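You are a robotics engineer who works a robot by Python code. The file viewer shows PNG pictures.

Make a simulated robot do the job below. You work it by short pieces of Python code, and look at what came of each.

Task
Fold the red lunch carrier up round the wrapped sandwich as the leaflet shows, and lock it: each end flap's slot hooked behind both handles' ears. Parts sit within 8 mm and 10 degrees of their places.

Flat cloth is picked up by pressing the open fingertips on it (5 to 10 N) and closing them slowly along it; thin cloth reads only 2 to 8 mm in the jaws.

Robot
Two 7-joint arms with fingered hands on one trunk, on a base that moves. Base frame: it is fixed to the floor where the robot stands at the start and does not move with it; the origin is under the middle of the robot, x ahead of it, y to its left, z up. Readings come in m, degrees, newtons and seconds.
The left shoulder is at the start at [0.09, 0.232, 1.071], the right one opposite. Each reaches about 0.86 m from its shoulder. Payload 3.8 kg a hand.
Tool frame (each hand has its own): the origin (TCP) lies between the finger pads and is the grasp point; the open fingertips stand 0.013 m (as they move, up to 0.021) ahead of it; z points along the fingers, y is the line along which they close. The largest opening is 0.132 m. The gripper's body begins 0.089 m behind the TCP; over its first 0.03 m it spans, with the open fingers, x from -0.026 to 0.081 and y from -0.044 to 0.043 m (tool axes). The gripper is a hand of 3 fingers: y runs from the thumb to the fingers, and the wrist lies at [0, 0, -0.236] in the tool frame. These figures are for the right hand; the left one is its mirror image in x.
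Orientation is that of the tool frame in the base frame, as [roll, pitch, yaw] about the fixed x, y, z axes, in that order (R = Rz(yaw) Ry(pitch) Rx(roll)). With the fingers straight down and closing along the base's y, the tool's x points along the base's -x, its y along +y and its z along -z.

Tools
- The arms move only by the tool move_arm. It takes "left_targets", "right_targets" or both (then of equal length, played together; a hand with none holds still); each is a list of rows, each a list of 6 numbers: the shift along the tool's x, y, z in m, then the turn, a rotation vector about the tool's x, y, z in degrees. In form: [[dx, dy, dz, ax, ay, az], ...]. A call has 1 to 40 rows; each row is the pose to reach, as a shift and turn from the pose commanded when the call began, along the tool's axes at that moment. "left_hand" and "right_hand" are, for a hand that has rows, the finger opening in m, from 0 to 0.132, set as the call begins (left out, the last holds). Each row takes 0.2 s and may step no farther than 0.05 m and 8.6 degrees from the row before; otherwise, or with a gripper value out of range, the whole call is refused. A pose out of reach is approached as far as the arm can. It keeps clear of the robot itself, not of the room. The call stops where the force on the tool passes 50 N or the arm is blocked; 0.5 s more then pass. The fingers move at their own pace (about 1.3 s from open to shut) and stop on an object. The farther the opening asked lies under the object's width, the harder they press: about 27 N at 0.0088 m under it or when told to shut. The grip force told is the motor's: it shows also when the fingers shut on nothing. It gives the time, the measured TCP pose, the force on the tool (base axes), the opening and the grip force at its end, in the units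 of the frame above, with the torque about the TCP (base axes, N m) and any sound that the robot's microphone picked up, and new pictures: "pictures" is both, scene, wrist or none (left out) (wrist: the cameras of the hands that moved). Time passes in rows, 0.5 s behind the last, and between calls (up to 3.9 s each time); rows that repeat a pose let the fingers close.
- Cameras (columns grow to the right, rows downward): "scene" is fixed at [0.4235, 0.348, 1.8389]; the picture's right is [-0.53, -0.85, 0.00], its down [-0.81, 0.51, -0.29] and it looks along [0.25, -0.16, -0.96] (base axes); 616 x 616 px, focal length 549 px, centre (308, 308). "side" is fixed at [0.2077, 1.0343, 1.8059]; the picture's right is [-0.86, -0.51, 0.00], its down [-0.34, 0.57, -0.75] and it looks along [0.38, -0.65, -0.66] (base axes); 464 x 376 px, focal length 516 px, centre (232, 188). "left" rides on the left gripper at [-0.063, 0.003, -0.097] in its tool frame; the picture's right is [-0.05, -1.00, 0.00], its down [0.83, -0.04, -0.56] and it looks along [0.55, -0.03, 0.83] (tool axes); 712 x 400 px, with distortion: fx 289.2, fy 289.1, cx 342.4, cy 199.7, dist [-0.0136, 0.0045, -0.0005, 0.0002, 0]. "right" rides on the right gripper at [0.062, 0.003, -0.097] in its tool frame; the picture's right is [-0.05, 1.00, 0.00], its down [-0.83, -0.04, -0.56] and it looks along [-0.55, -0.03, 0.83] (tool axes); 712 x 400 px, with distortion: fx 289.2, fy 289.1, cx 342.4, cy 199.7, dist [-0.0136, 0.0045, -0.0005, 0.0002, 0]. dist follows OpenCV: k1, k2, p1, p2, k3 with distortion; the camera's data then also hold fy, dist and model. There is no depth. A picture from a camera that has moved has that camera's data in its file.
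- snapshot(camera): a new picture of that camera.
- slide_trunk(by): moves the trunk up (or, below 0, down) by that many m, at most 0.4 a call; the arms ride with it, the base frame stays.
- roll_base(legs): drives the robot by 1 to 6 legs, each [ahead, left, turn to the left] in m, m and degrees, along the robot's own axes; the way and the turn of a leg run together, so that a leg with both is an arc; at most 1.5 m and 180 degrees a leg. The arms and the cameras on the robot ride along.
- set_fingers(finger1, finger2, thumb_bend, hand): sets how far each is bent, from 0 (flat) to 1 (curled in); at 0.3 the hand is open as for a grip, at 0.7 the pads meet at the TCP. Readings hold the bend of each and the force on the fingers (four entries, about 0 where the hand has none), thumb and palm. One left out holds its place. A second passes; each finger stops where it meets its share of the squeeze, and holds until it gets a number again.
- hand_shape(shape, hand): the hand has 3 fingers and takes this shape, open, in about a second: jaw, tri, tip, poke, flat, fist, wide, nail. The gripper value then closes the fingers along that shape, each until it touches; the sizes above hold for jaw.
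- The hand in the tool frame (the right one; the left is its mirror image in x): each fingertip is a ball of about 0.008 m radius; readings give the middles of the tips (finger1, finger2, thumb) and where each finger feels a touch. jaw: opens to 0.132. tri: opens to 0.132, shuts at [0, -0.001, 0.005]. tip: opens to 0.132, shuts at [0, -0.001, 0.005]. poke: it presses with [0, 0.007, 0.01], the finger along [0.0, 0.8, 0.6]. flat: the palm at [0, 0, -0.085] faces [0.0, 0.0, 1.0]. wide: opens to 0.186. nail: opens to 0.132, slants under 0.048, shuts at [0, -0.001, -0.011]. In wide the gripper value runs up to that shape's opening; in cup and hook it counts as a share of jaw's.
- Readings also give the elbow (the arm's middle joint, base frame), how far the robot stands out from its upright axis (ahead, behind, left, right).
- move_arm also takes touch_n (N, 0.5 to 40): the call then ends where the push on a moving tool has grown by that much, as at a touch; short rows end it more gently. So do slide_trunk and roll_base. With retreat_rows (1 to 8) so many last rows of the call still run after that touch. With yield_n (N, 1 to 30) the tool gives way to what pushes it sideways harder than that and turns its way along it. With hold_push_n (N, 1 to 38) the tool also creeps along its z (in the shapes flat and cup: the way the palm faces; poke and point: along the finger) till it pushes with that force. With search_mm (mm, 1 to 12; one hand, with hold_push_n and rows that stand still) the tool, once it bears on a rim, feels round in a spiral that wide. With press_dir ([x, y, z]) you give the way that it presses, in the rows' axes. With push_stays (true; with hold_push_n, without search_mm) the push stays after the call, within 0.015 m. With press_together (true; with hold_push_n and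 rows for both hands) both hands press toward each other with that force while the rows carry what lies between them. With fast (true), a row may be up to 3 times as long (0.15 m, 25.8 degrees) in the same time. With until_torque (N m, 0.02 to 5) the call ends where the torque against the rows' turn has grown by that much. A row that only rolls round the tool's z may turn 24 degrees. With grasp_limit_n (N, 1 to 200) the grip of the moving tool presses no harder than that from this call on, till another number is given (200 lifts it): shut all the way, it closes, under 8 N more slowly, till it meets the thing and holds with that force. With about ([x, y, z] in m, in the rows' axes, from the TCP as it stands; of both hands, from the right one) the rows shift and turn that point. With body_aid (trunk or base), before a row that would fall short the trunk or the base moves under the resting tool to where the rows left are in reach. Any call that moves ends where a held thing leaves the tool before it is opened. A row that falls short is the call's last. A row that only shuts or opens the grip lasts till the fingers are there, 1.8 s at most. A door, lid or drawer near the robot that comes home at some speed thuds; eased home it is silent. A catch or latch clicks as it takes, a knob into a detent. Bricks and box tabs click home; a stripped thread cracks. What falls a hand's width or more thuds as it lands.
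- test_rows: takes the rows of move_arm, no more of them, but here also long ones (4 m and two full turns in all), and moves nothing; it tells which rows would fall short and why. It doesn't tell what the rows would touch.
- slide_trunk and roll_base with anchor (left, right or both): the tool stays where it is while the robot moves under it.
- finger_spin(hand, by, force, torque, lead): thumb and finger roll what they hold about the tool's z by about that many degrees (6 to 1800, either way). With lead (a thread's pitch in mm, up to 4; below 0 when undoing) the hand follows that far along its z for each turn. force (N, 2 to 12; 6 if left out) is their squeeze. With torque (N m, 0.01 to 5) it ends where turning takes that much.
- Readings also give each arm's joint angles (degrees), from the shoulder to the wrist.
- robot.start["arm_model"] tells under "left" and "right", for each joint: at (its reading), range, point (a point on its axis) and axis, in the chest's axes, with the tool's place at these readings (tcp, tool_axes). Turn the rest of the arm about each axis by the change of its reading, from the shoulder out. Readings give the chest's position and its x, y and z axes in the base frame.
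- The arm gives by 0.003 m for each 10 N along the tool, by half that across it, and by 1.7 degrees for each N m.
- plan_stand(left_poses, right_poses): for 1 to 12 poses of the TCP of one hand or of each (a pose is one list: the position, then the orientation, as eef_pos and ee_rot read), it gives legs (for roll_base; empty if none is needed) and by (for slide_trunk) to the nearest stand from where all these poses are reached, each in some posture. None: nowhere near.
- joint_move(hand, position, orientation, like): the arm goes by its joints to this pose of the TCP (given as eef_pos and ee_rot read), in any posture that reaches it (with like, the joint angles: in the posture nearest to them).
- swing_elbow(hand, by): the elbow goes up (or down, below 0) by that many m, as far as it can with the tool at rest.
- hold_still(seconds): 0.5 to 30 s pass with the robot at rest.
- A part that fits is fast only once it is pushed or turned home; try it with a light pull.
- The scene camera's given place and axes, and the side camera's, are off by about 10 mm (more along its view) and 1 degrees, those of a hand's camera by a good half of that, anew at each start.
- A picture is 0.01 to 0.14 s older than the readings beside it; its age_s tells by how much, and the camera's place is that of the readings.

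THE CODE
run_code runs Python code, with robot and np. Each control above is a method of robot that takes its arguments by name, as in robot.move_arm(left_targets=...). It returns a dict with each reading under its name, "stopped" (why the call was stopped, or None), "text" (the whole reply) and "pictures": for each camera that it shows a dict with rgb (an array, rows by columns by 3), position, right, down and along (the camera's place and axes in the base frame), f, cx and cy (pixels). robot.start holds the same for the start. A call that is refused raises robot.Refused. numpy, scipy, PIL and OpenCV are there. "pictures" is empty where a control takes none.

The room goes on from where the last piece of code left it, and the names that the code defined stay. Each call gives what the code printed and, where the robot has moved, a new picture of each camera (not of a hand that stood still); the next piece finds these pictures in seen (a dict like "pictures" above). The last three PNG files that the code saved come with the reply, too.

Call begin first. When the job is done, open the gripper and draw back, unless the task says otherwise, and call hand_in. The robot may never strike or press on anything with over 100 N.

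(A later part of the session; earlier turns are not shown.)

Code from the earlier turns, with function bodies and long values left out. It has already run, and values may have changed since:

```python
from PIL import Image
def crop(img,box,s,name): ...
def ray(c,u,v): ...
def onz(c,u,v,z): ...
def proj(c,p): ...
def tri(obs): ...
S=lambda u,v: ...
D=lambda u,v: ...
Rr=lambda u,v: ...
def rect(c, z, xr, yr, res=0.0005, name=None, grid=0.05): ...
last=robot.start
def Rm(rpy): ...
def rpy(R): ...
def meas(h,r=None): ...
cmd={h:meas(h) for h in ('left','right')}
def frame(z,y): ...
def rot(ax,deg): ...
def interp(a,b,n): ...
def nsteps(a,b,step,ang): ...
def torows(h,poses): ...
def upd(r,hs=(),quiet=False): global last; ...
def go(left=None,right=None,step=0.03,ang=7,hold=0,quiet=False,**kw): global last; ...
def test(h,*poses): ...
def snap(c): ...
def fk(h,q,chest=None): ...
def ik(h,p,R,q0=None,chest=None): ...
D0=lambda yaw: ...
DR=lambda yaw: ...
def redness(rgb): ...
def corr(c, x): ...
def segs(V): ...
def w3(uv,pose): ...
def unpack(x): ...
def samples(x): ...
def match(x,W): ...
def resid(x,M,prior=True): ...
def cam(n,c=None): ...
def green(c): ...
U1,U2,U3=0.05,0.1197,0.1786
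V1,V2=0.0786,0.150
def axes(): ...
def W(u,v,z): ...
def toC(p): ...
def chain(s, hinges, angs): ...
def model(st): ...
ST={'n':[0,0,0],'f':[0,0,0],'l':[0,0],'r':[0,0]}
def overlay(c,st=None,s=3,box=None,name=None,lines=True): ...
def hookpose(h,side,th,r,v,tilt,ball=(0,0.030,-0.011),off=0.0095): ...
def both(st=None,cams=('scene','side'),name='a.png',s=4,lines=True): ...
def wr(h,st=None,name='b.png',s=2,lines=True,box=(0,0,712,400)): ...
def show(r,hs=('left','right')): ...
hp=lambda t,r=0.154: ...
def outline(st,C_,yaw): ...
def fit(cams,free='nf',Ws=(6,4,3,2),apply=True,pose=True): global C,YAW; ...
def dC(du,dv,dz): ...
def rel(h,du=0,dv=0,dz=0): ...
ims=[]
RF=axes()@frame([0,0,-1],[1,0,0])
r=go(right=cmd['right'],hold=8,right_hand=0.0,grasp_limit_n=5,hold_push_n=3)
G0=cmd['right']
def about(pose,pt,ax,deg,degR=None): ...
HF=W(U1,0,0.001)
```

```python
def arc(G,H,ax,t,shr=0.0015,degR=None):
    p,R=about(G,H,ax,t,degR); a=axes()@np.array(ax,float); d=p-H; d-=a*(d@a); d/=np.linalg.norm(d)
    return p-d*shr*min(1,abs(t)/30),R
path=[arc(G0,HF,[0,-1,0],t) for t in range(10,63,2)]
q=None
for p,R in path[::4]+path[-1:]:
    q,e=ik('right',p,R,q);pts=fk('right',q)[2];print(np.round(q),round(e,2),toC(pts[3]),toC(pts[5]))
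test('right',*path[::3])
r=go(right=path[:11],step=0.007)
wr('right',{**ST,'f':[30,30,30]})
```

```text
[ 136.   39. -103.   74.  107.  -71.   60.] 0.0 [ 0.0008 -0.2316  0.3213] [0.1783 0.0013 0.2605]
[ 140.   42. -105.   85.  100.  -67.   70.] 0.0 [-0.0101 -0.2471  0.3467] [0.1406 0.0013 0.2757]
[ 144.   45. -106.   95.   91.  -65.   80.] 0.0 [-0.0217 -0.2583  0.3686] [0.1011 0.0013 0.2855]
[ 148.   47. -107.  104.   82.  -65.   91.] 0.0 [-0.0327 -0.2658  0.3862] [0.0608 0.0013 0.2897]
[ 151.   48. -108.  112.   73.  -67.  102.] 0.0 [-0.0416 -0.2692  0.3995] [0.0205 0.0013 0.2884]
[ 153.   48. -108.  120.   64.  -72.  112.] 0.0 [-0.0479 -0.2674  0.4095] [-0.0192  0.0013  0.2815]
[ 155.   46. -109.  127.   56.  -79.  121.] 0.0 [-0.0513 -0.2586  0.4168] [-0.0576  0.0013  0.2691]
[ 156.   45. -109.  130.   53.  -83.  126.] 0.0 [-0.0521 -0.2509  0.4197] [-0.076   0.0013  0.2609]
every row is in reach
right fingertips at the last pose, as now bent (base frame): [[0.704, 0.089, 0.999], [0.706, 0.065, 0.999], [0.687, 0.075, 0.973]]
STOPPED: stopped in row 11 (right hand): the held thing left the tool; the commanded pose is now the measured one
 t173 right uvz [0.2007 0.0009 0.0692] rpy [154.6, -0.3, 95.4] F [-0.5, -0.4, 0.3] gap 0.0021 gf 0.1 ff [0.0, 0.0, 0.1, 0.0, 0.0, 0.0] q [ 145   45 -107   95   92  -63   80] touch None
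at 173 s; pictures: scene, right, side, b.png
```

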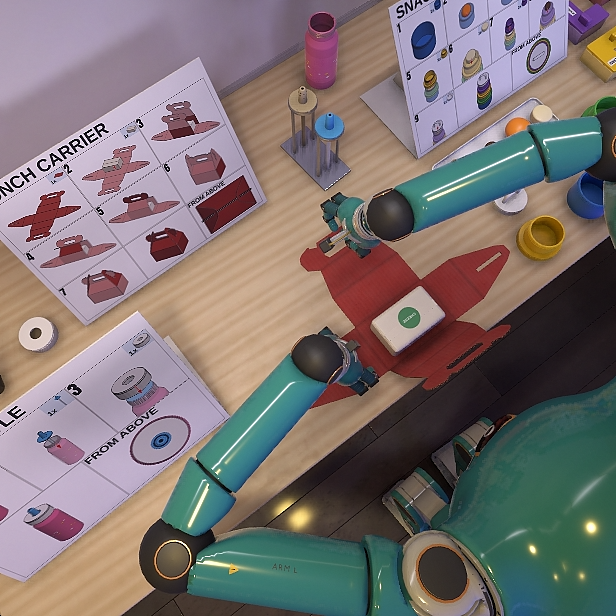

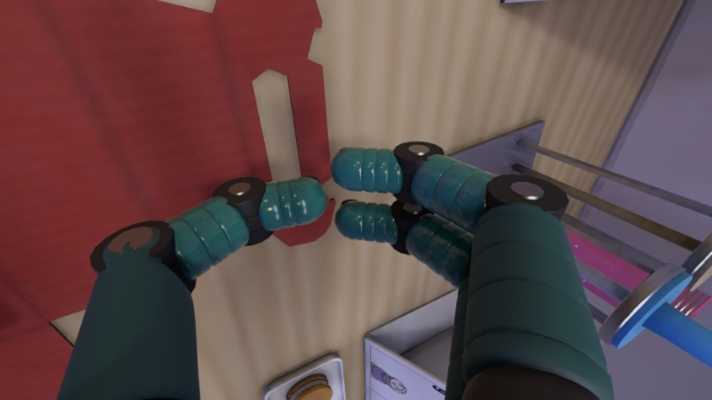

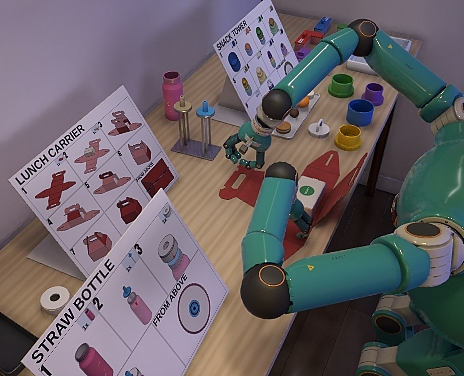

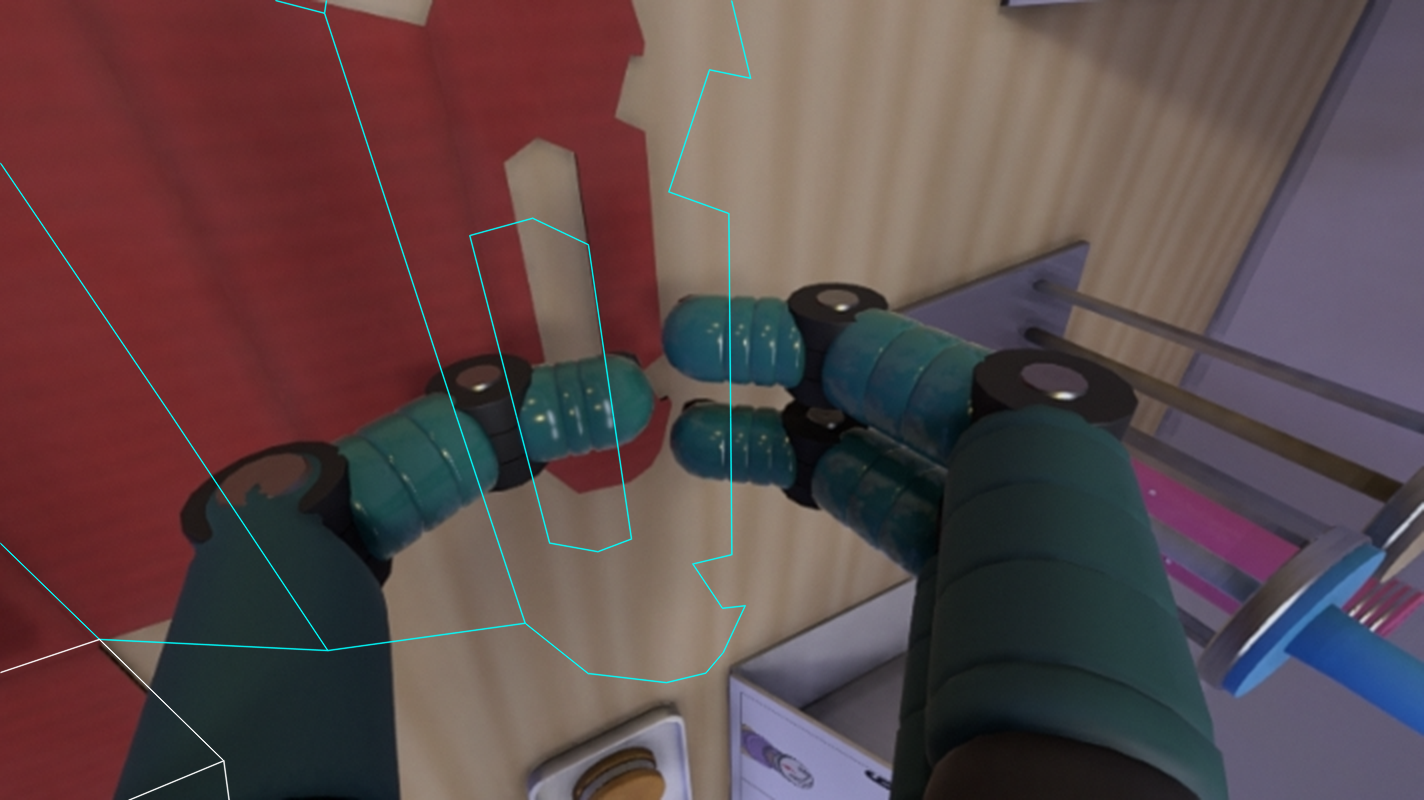

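```python
go(right=(W(0.220,0,0.04),RF),right_hand=0.019,hold=2)
fit([cam('scene'),cam('side'),cam('right')],'nf')
RF=axes()@frame([0,0,-1],[1,0,0])
go(right=(W(0.220,0,0.006),RF),step=0.01)
r=go(right=(W(0.220,0,-0.005),RF),step=0.0015,touch_n=2.5)
r=go(right=cmd['right'],hold=6,hold_push_n=4)
r=go(right=cmd['right'],hold=8,right_hand=0.0,grasp_limit_n=14,hold_push_n=4);print(r['right_fingertips'])
G0=cmd['right'];HF=W(U1,0,0.001)
path=[arc(G0,HF,[0,-1,0],t,0.0012,t+min(9,0.3*t)) for t in np.arange(1,61,1.0)]
ims=[]
for i in range(0,30,10):
    r=go(right=path[i:i+10],step=0.007)
    ims.append(snap('right')['rgb'][60:330,180:540])
    if r['stopped']: break
Image.fromarray(np.hstack(ims)).save('a.png')
```

```text
t175 right uvz [0.221  0.     0.0408] rpy [-180.0, 0.1, 95.4] F [0.4, 0.3, -0.3] gap 0.0187 gf 0.1 ff [0.1, 0.0, 0.0, 0.0, 0.1, 0.0] q [ 134   34 -100   58  115  -82   49] touch None
fit [0.5643 0.0644 0.84  ] 5.27 {'n': array([65. , 66. , 66.2]), 'f': array([0.3, 0.4, 0.2]), 'l': array([0, 0]), 'r': array([0, 0])} [(435, 0.21), (341, 0.19), (104, 0.28)]
 t176 right uvz [ 0.2211 -0.0012  0.0041] rpy [-179.8, 0.1, 95.3] F [0.0, -0.2, -0.6] gap 0.0187 gf 0.0 ff [0.0, 0.1, 0.0, 0.0, 0.0, 0.0] q [ 131   33 -103   59  116  -78   49] touch None
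STOPPED: stopped in row 8 (right hand): the force on the tool changed by as much as was asked; the commanded pose now lies on the row's line, as far along as the tool got
 t179 right uvz [ 0.2221 -0.0011 -0.0032] rpy [-179.8, 0.1, 95.3] F [0.3, -0.4, 0.3] gap 0.0192 gf 0.1 ff [0.5, 0.4, 0.0, 0.0, 0.0, 0.1] q [ 131   32 -102   59  115  -77   49] touch [[0.0113, 0.0186, -0.0032], [-0.0103, 0.0172, -0.0028], None]
 t180 right uvz [ 0.222  -0.001  -0.0028] rpy [-179.9, 0.1, 95.3] F [0.0, -0.5, 4.9] gap 0.0188 gf 0.0 ff [1.7, 1.6, 0.0, 0.0, 2.6, 0.0] q [ 131   33 -102   59  115  -77   49] touch [[0.0117, 0.0149, -0.0027], [-0.0109, 0.0152, -0.0032], [-0.0008, -0.0163, -0.0036]]
 t182 right uvz [ 0.222  -0.001  -0.0031] rpy [-179.8, 0.1, 95.3] F [0.7, 0.2, 4.7] gap 0.0124 gf 13.9 ff [6.9, 7.0, 0.0, 0.0, 14.1, 0.0] q [ 130   32 -102   59  115  -77   49] touch [[0.0127, 0.0076, -0.0037], [-0.0111, 0.0083, -0.0042], [-0.0014, -0.0137, -0.0026]]
[[0.0124, 0.0133, -0.0106], [-0.0123, 0.0127, -0.0105], [0.0, -0.018, -0.0119]]
 t184 right uvz [ 0.2198 -0.0006  0.0246] rpy [167.2, -0.1, 95.4] F [-0.6, 0.4, -0.3] gap 0.0115 gf 14.2 ff [5.7, 5.8, 0.1, 0.0, 13.0, 0.0] q [ 137   40 -105   78  104  -67   64] touch [[0.0119, 0.0087, -0.0039], [-0.0111, 0.0071, -0.0041], [-0.0014, -0.0122, -0.0033]]
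 t187 right uvz [ 0.2122 -0.0003  0.0537] rpy [154.4, -0.2, 95.2] F [1.1, -1.0, 0.2] gap 0.0111 gf 14.4 ff [5.9, 6.9, 0.0, 0.1, 11.5, 0.1] q [ 144   44 -110   94   91  -61   81] touch [[0.0109, 0.0074, -0.0032], [-0.012, 0.0083, -0.0029], [-0.0001, -0.0131, -0.0034]]
 t189 right uvz [ 0.2004 -0.0008  0.0813] rpy [140.9, 0.1, 95.2] F [1.4, -1.2, 0.3] gap 0.0111 gf 14.0 ff [6.5, 6.4, 0.0, 0.2, 12.0, 0.0] q [ 150   45 -113  107   74  -61  100] touch [[0.013, 0.008, -0.0038], [-0.0104, 0.0077, -0.0025], [-0.001, -0.0125, -0.0028]]
at 189 s; pictures: scene, right, side, a.png
```

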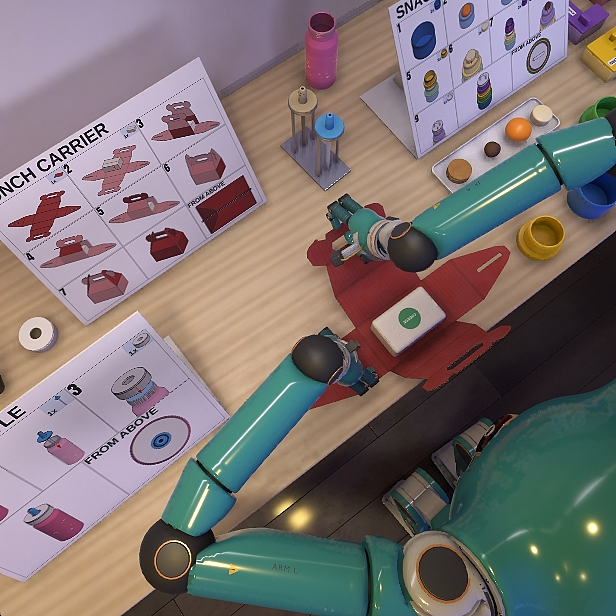

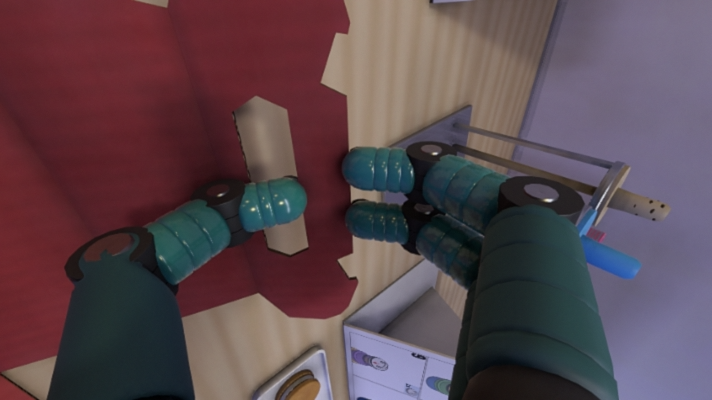

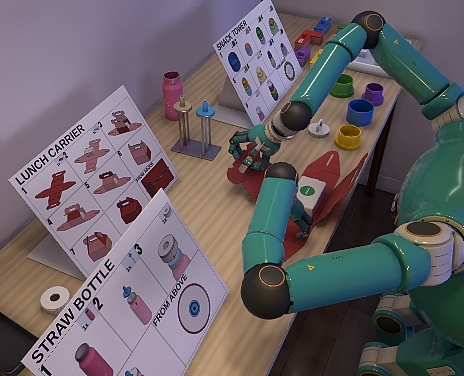

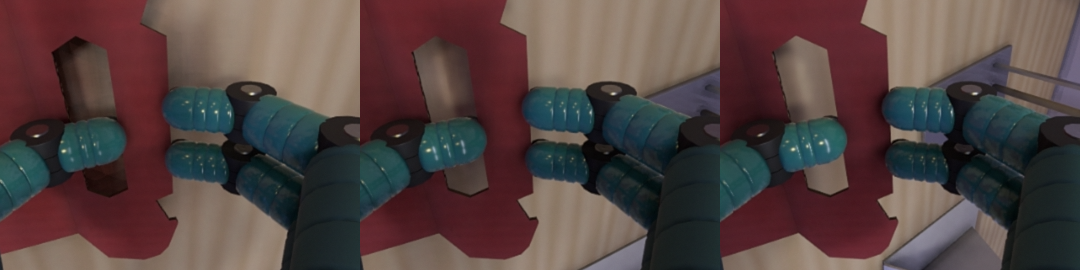

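```python
q=None
for p,R in path[30::6]+path[-1:]:
    q,e=ik('right',p,R,q);pts=fk('right',q)[2];print(np.round(q),round(e,2),toC(pts[3]),toC(pts[5]))
for i in range(30,60,10):
    r=go(right=path[i:i+10],step=0.007)
    if r['stopped']: break
both({**ST,'f':[54,64,69]})
```

```text
[ 150.   45. -113.  108.   73.  -61.  101.] 0.0 [-0.0352 -0.2573  0.396 ] [ 0.0473 -0.0005  0.267 ]
[ 152.   46. -113.  113.   66.  -64.  109.] 0.0 [-0.041  -0.2579  0.4048] [ 0.0195 -0.0005  0.2652]
[ 154.   46. -114.  119.   60.  -69.  116.] 0.0 [-0.0453 -0.2558  0.4117] [-0.008  -0.0005  0.2606]
[ 155.   45. -114.  124.   54.  -74.  123.] 0.0 [-0.0482 -0.2502  0.4171] [-0.0348 -0.0005  0.2531]
[ 156.   43. -114.  128.   49.  -80.  129.] 0.0 [-0.0498 -0.2404  0.421 ] [-0.0607 -0.0005  0.2429]
[ 157.   41. -115.  132.   45.  -86.  134.] 0.0 [-0.0501 -0.2287  0.4229] [-0.0814 -0.0005  0.2323]
 t192 right uvz [ 0.1836 -0.0009  0.1052] rpy [131.0, 0.1, 95.0] F [1.7, -0.2, 0.9] gap 0.011 gf 14.5 ff [7.2, 6.7, 0.1, 0.0, 12.0, 0.0] q [ 151   46 -111  116   62  -69  112] touch [[0.0118, 0.0084, -0.0027], [-0.0104, 0.0072, -0.0033], [-0.0004, -0.0117, -0.0031]]
 t194 right uvz [ 0.1651 -0.      0.1284] rpy [121.2, -0.1, 95.1] F [2.8, -0.3, 0.8] gap 0.0111 gf 14.3 ff [6.9, 7.8, 0.0, 0.0, 11.6, 0.1] q [ 152   45 -112  124   51  -77  123] touch [[0.0105, 0.0078, -0.0028], [-0.0121, 0.0079, -0.0027], [0.0008, -0.012, -0.0032]]
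 t196 right uvz [ 0.138  -0.001   0.1459] rpy [111.2, -0.1, 95.1] F [0.6, 0.1, -0.7] gap 0.0108 gf 13.6 ff [5.8, 6.6, 0.0, 0.1, 12.6, 0.1] q [ 152   43 -110  132   43  -90  130] touch [[0.012, 0.008, -0.0035], [-0.0111, 0.0082, -0.0027], [-0.001, -0.0123, -0.0031]]
at 196 s; pictures: scene, right, side, a.png
```

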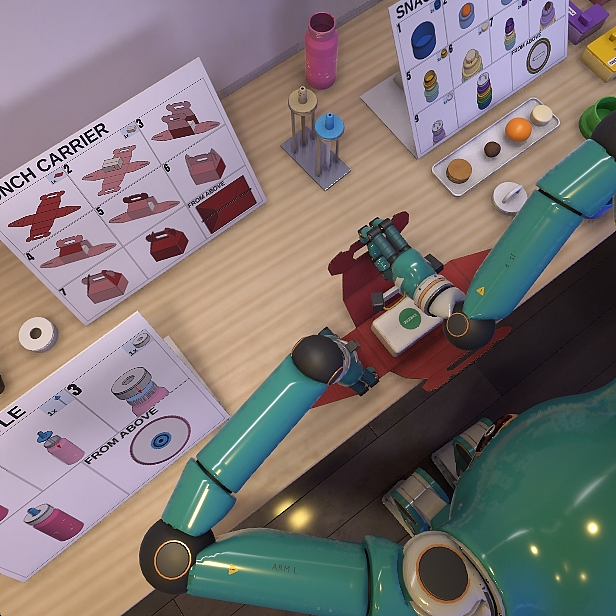

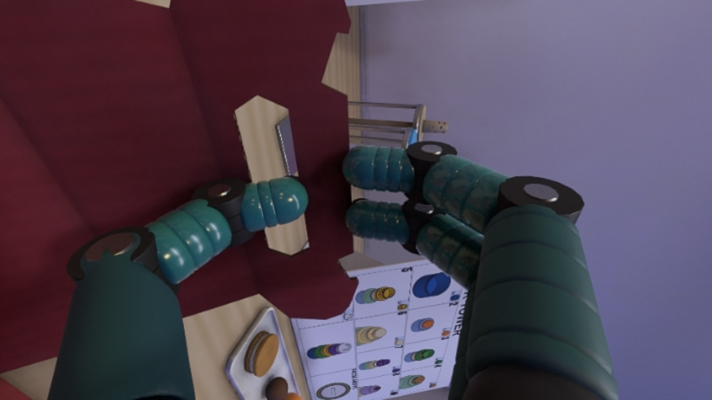

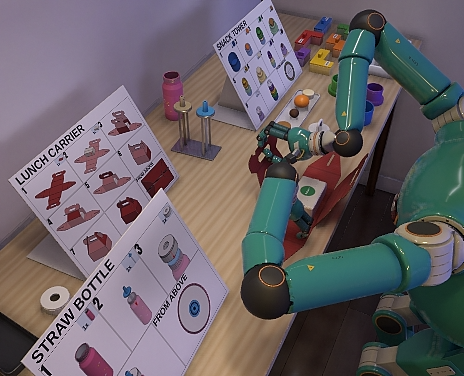

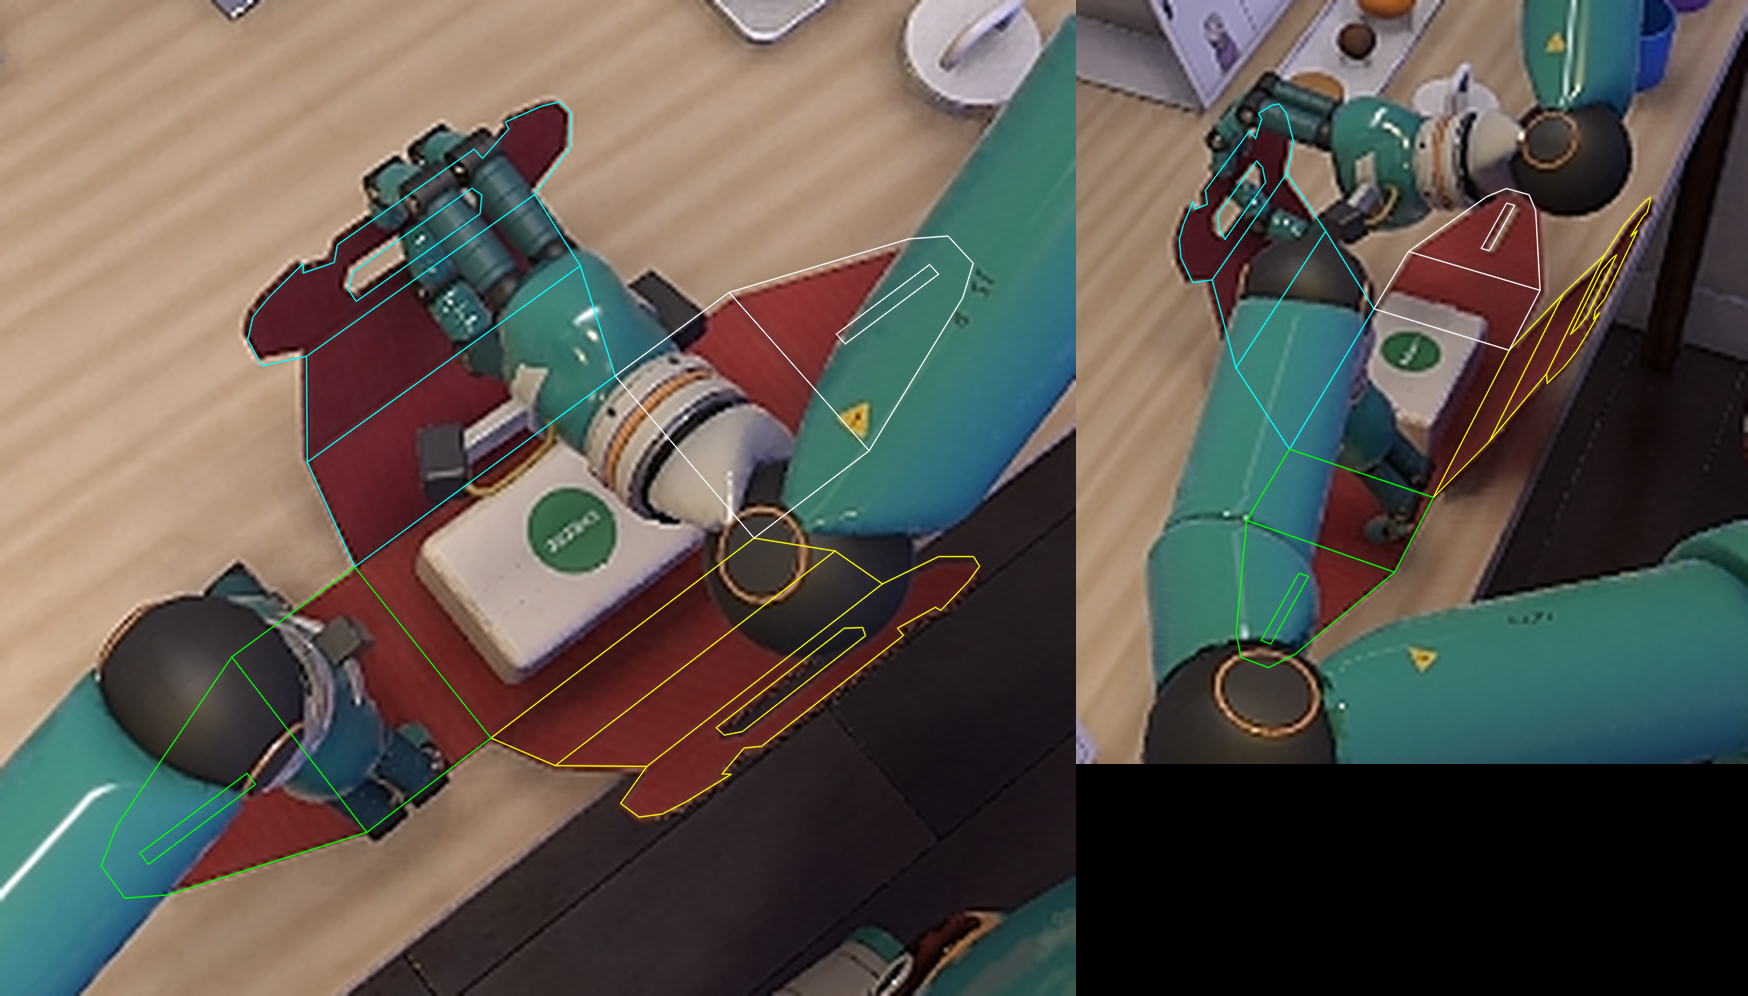

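```python
back=[arc(G0,HF,[0,-1,0],t,0.0012*(t-28)/32,t+9*(t-28)/32) for t in np.arange(58,31,-2.0)]
go(right=back,step=0.007)
go(right=cmd['right'],right_hand=0.024,hold=4)
p,R=cmd['right'];go(right=(p-R[:,2]*0.04,R),step=0.01)
go(right=(W(0.2,-0.056,0.16),RF),right_hand=0.045)
ST['f']=[24,24,24]
fit([cam('scene'),cam('side'),cam('right')],'nf',Ws=(10,8,6,4,3,2))
both();wr('right')
```

```text
t200 right uvz [ 0.1976 -0.0002  0.0864] rpy [147.1, 0.0, 95.4] F [2.8, -1.0, 0.5] gap 0.0109 gf 14.2 ff [7.1, 6.6, 0.0, 0.0, 11.8, 0.0] q [ 144   47 -104  102   81  -66   90] touch [[0.0131, 0.0076, -0.003], [-0.0099, 0.0083, -0.0025], [-0.001, -0.0123, -0.0029]]
 t202 right uvz [0.1971 0.     0.0865] rpy [147.1, 0.1, 95.4] F [-0.3, 0.0, 0.6] gap 0.0246 gf 0.0 ff [0.1, 0.0, 0.1, 0.0, 0.0, 0.0] q [ 144   47 -104  103   80  -66   90] touch None
 t203 right uvz [ 0.1756 -0.0012  0.1193] rpy [147.1, 0.1, 95.4] F [0.3, -0.1, -0.3] gap 0.0246 gf 0.0 ff [0.1, 0.0, 0.0, 0.0, 0.1, 0.0] q [ 148   49 -102  106   84  -69   90] touch None
 t204 right uvz [ 0.1994 -0.0559  0.1592] rpy [-179.9, -0.4, 95.2] F [-0.4, 0.8, 0.0] gap 0.0428 gf 0.1 ff [0.1, 0.0, 0.1, 0.0, 0.0, 0.0] q [142  45 -96  65 118 -93  48] touch None
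fit [0.5632 0.0642 0.84  ] 5.15 {'n': array([64.7, 66. , 66. ]), 'f': array([24.7, 26.1, 26.3]), 'l': array([0, 0]), 'r': array([0, 0])} [(466, 0.23), (361, 0.24), (149, 0.23)]
at 204 s; pictures: scene, right, side, a.png, b.png
```

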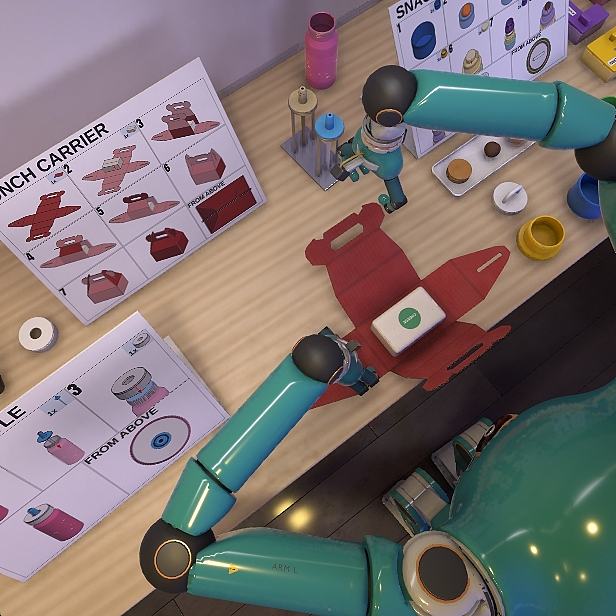

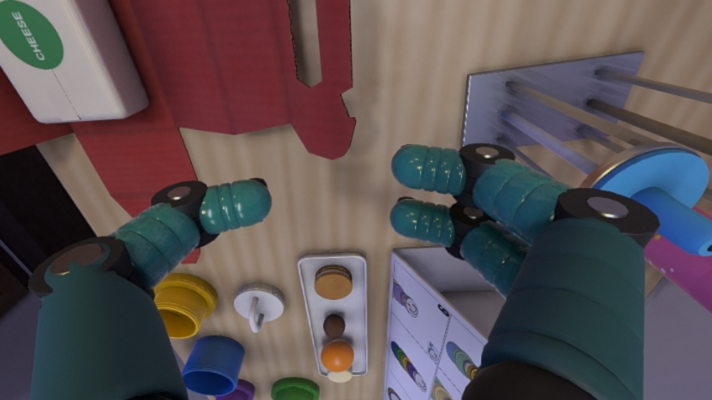

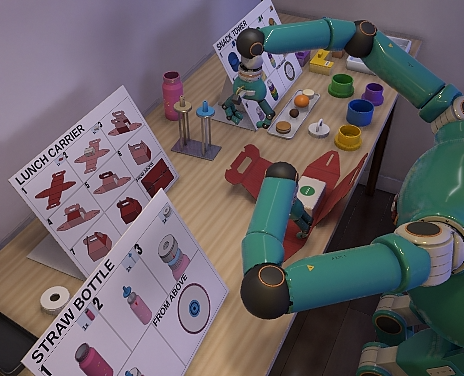

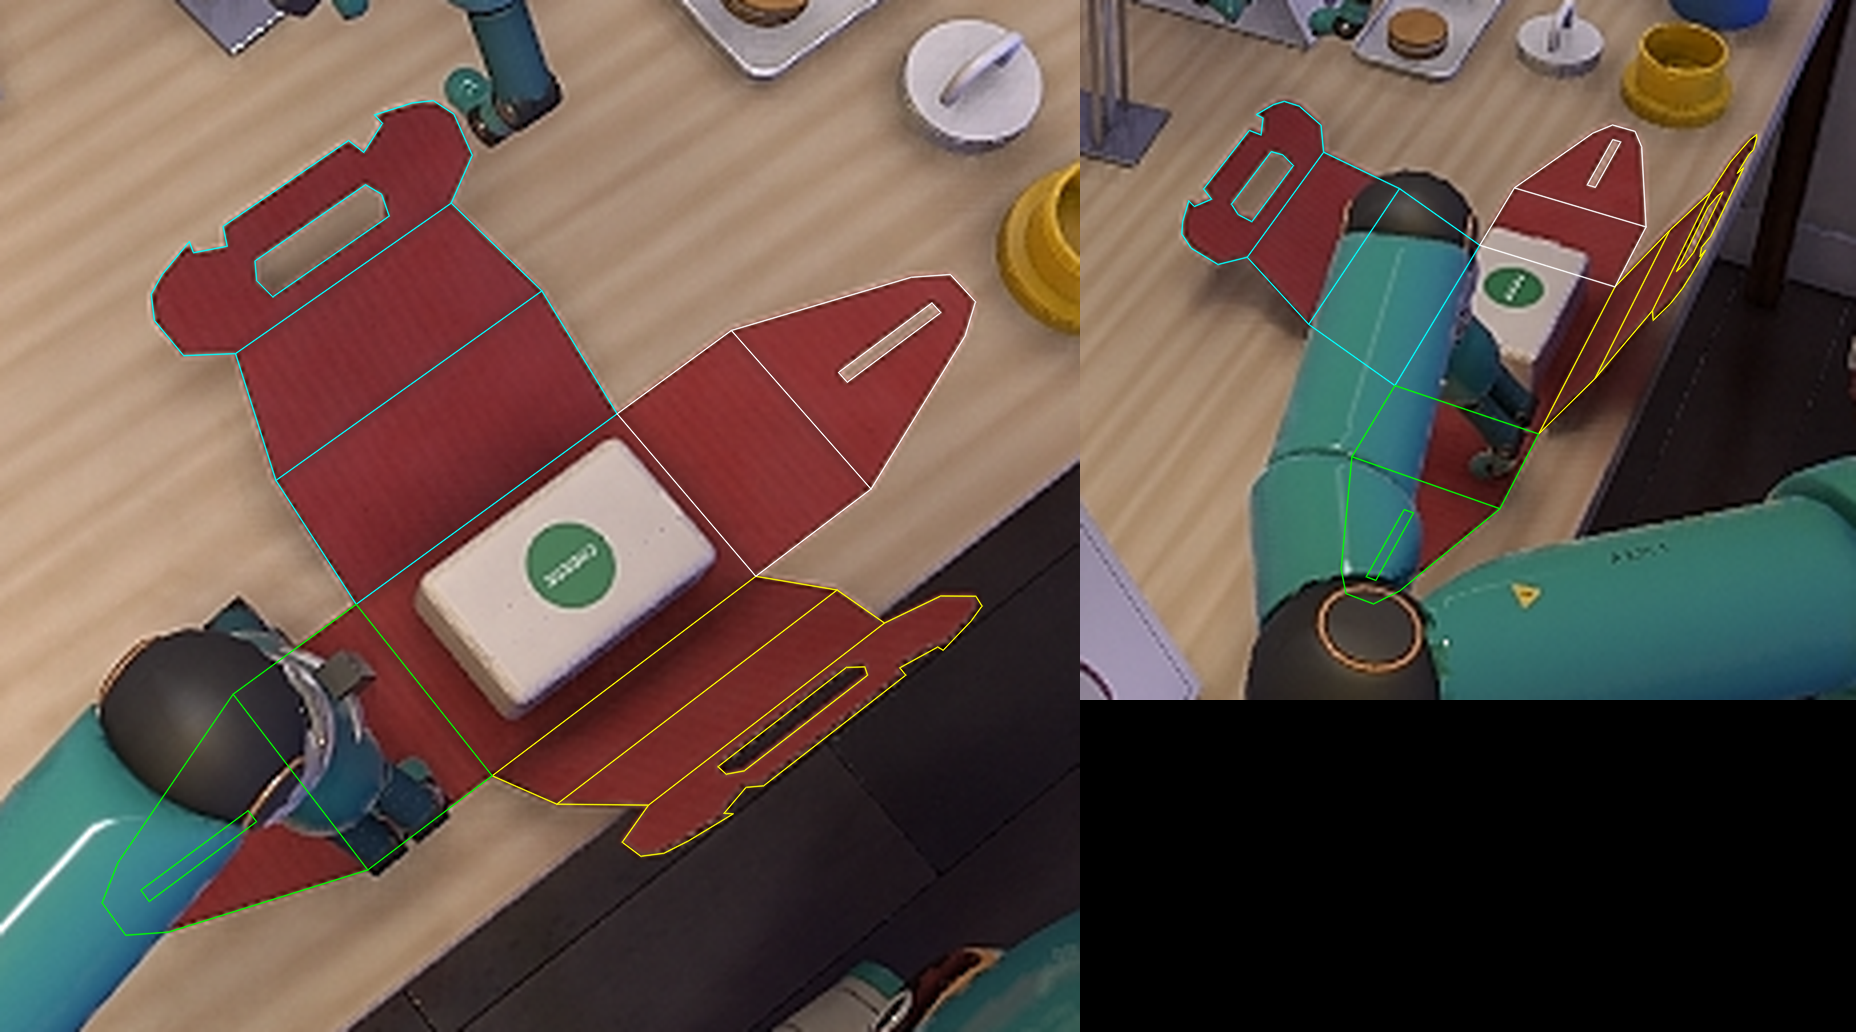

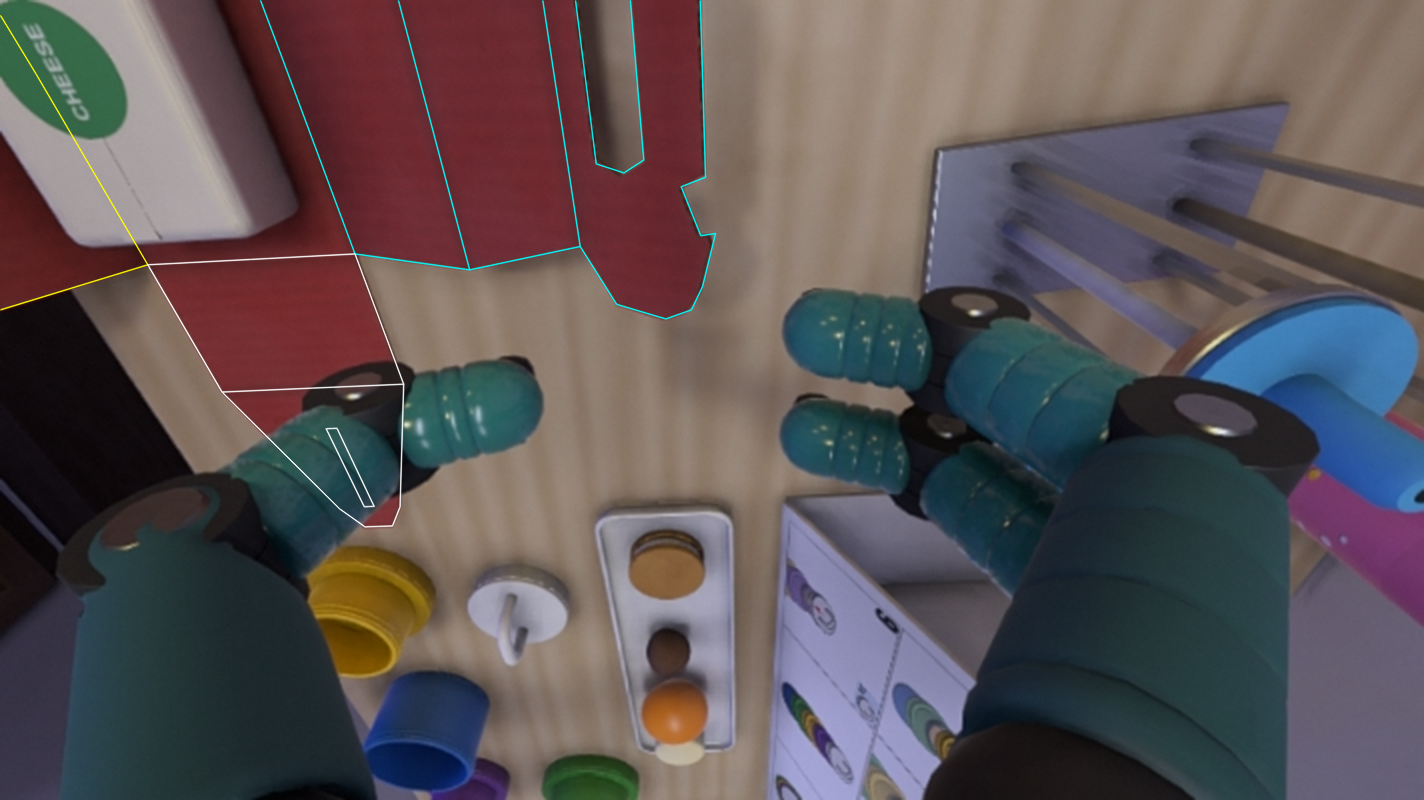

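```python
hf=lambda t,r=0.158,tl=6: hookpose('right',1,t,r,-0.056,tl)
go(right=[hf(40,0.215),hf(24,0.200)],step=0.015)
go(right=[hf(24,0.16)],step=0.006)
go(right=[hf(t,0.160-0.006*max(0,t-35)/75) for t in range(28,113,4)],step=0.007,hold=5)
wr('right',{**ST,'f':[106,116,118]},name='a.png')
go(right=[hf(t,0.156) for t in range(108,61,-4)],step=0.012)
wr('right',{**ST,'f':[68,68,68]})
```

```text
t206 right uvz [ 0.2059 -0.0569  0.0645] rpy [-174.4, -0.1, 95.3] F [-0.7, 0.4, 0.0] gap 0.0428 gf 0.0 ff [0.0, 0.0, 0.1, 0.1, 0.0, 0.1] q [133  42 -97  63 117 -89  46] touch None
 t208 right uvz [ 0.1697 -0.0564  0.0479] rpy [-173.8, -0.1, 95.1] F [-0.2, 0.8, 0.3] gap 0.0428 gf 0.0 ff [0.0, 0.0, 0.0, 0.0, 0.0, 0.0] q [135  47 -99  76 118 -84  53] touch None
 t218 right uvz [-0.0296 -0.056   0.1382] rpy [-173.8, -0.1, 95.1] F [0.5, 0.9, 1.2] gap 0.0439 gf 0.0 ff [0.5, 0.0, 0.1, 0.1, 0.0, 0.1] q [151  63 -92 118 128 -83  82] touch [[0.0156, 0.0263, -0.0026], None, None]
 t221 right uvz [ 0.0956 -0.0553  0.1274] rpy [-173.7, 0.0, 95.1] F [0.3, -0.4, -0.7] gap 0.0438 gf 0.1 ff [0.1, 0.1, 0.0, 0.0, 0.0, 0.0] q [144  55 -96  92 123 -89  64] touch None
at 221 s; pictures: scene, right, side, a.png, b.png
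```

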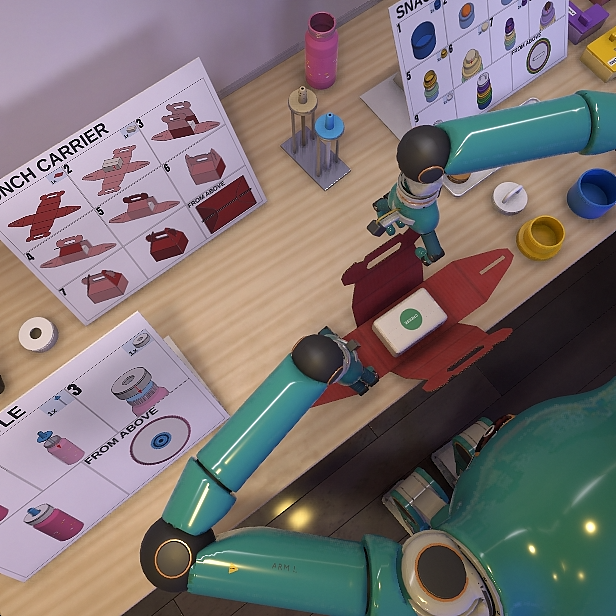

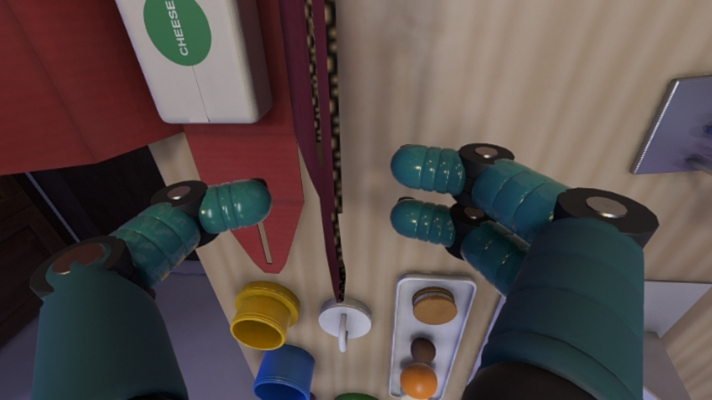

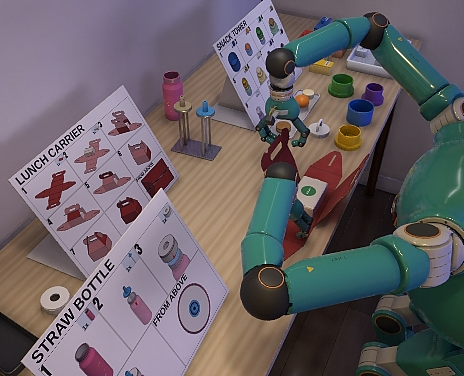

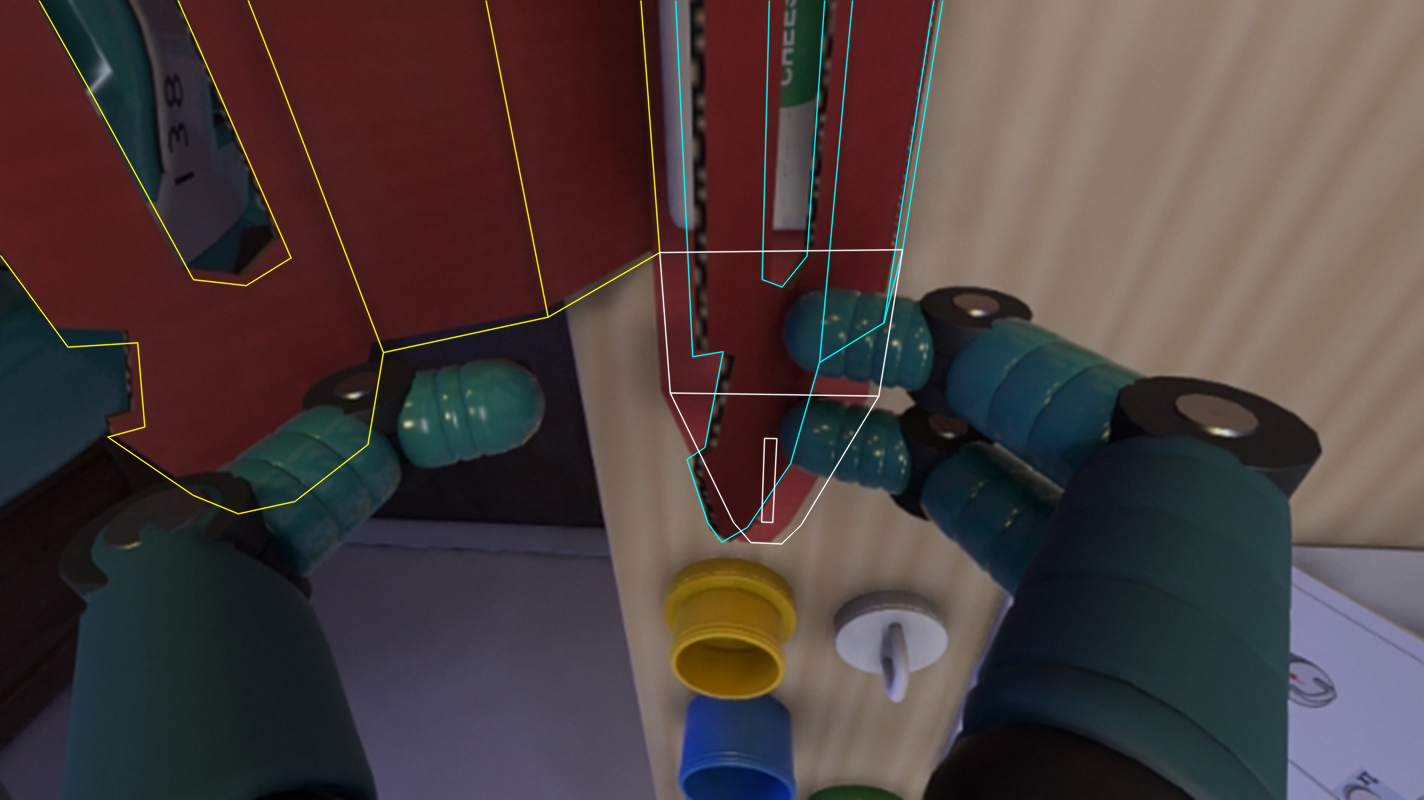

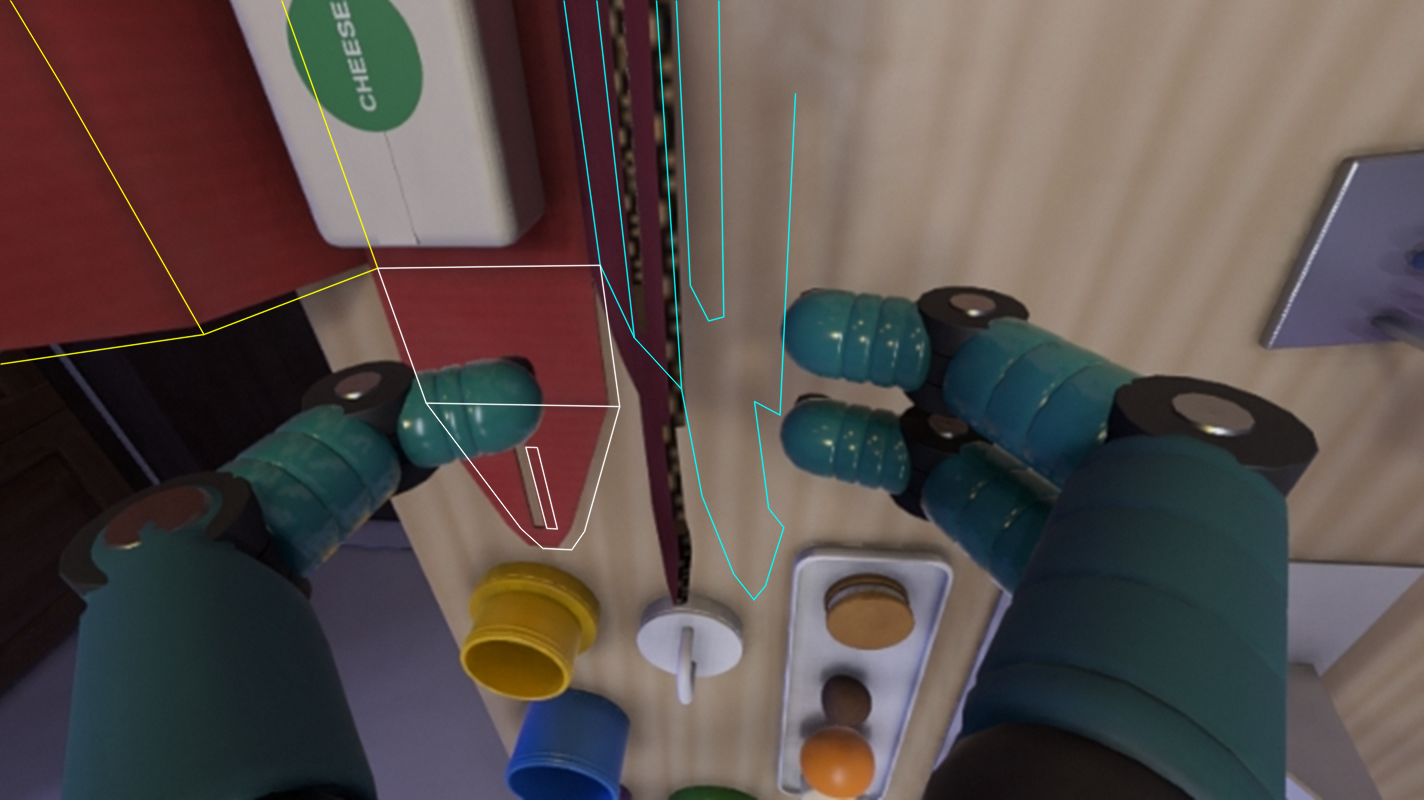

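```python
go(right=[hf(66,0.23)],step=0.01)
go(right=(W(0.06,-0.16,0.24),cmd['right'][1]))
p,R=cmd['left'];go(left=[(p-R[:,2]*0.04,R),(W(-0.05,0.26,0.16),R)],step=0.02)
ST['f']=[71,72,72]
fit([cam('scene'),cam('side'),cam('right'),cam('left')],'nf',Ws=(8,6,4,3,2))
both()
for ysign in (1,-1):
    Rg=axes()@frame([0,0,-1],[ysign,0,0]); G=(W(0,0.228,-0.002),Rg); HL=W(0,V1,0.001); q=None
    print('y',ysign)
    for t in (0,15,30,45,60):
        p,R=arc(G,HL,[1,0,0],t,0.001,t+min(8,0.3*t)); q,e=ik('right',p,R,q);pts=fk('right',q)[2];print(np.round(q),round(e,2),toC(pts[3]),toC(pts[5]))
```

```text
t224 right uvz [ 0.1212 -0.0563  0.1982] rpy [-173.8, 0.0, 95.3] F [-1.7, 0.5, -0.1] gap 0.0438 gf 0.1 ff [0.1, 0.0, 0.0, 0.0, 0.0, 0.0] q [148  51 -94  78 126 -99  57] touch None
 t225 right uvz [ 0.0597 -0.1577  0.2373] rpy [-174.2, -0.3, 95.1] F [-0.3, -0.1, -0.1] gap 0.0438 gf 0.1 ff [0.1, 0.0, 0.0, 0.0, 0.0, 0.0] q [ 153   71  -92   94  128 -105   58] touch None
 t228 left uvz [-0.049   0.2623  0.1583] rpy [180.0, -20.1, -83.9] F [0.3, -0.2, -0.2] gap 0.0554 gf 0.0 ff [0.0, 0.0, 0.1, 0.0, 0.0, 0.1] q [ 108  109  -49  130  133  -85 -126] touch None
fit [0.5606 0.063  0.84  ] 3.85 {'n': array([65.1, 67. , 64.8]), 'f': array([69. , 72.1, 72.7]), 'l': array([0, 0]), 'r': array([0, 0])} [(551, 0.21), (358, 0.2), (119, 0.13), (487, 0.62)]
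y 1
[142.   8. -96.  73. 116. -73.  90.] 0.0 [-0.0278 -0.06    0.3099] [-0.      0.228   0.2343]
[141.  25. -92.  93. 109. -55.  96.] 0.0 [ 0.     -0.1463  0.3296] [-0.      0.1444  0.2594]
[136.  39. -90. 109.  99. -38. 102.] 0.0 [ 0.0105 -0.2287  0.3231] [-0.      0.0632  0.2588]
[130.  50. -87. 119.  89. -26. 106.] 0.0 [ 0.0069 -0.2966  0.3025] [-0.     -0.003   0.2461]
[119.  60. -82. 126.  77. -14. 108.] 0.0 [-0.0067 -0.3596  0.2589] [-0.     -0.0637  0.2166]
y -1
[134.   8. -86.  73. 104. -81. -87.] 0.0 [-0.0131 -0.0683  0.2719] [0.0001 0.228  0.2343]
[130.  24. -79.  93.  97. -67. -80.] 0.0 [ 0.017  -0.1538  0.2747] [0.     0.1444 0.2594]
[123.  37. -74. 109.  89. -53. -77.] 0.0 [ 0.0264 -0.2347  0.2533] [0.     0.0632 0.2589]
[114.  47. -69. 119.  83. -41. -76.] 0.0 [ 0.0185 -0.3008  0.2254] [ 0.     -0.003   0.2461]
[104.  56. -64. 126.  80. -27. -79.] 0.0 [-0.0041 -0.3616  0.1908] [ 0.     -0.0637  0.2166]
at 228 s; pictures: scene, right, left, side, a.png
```

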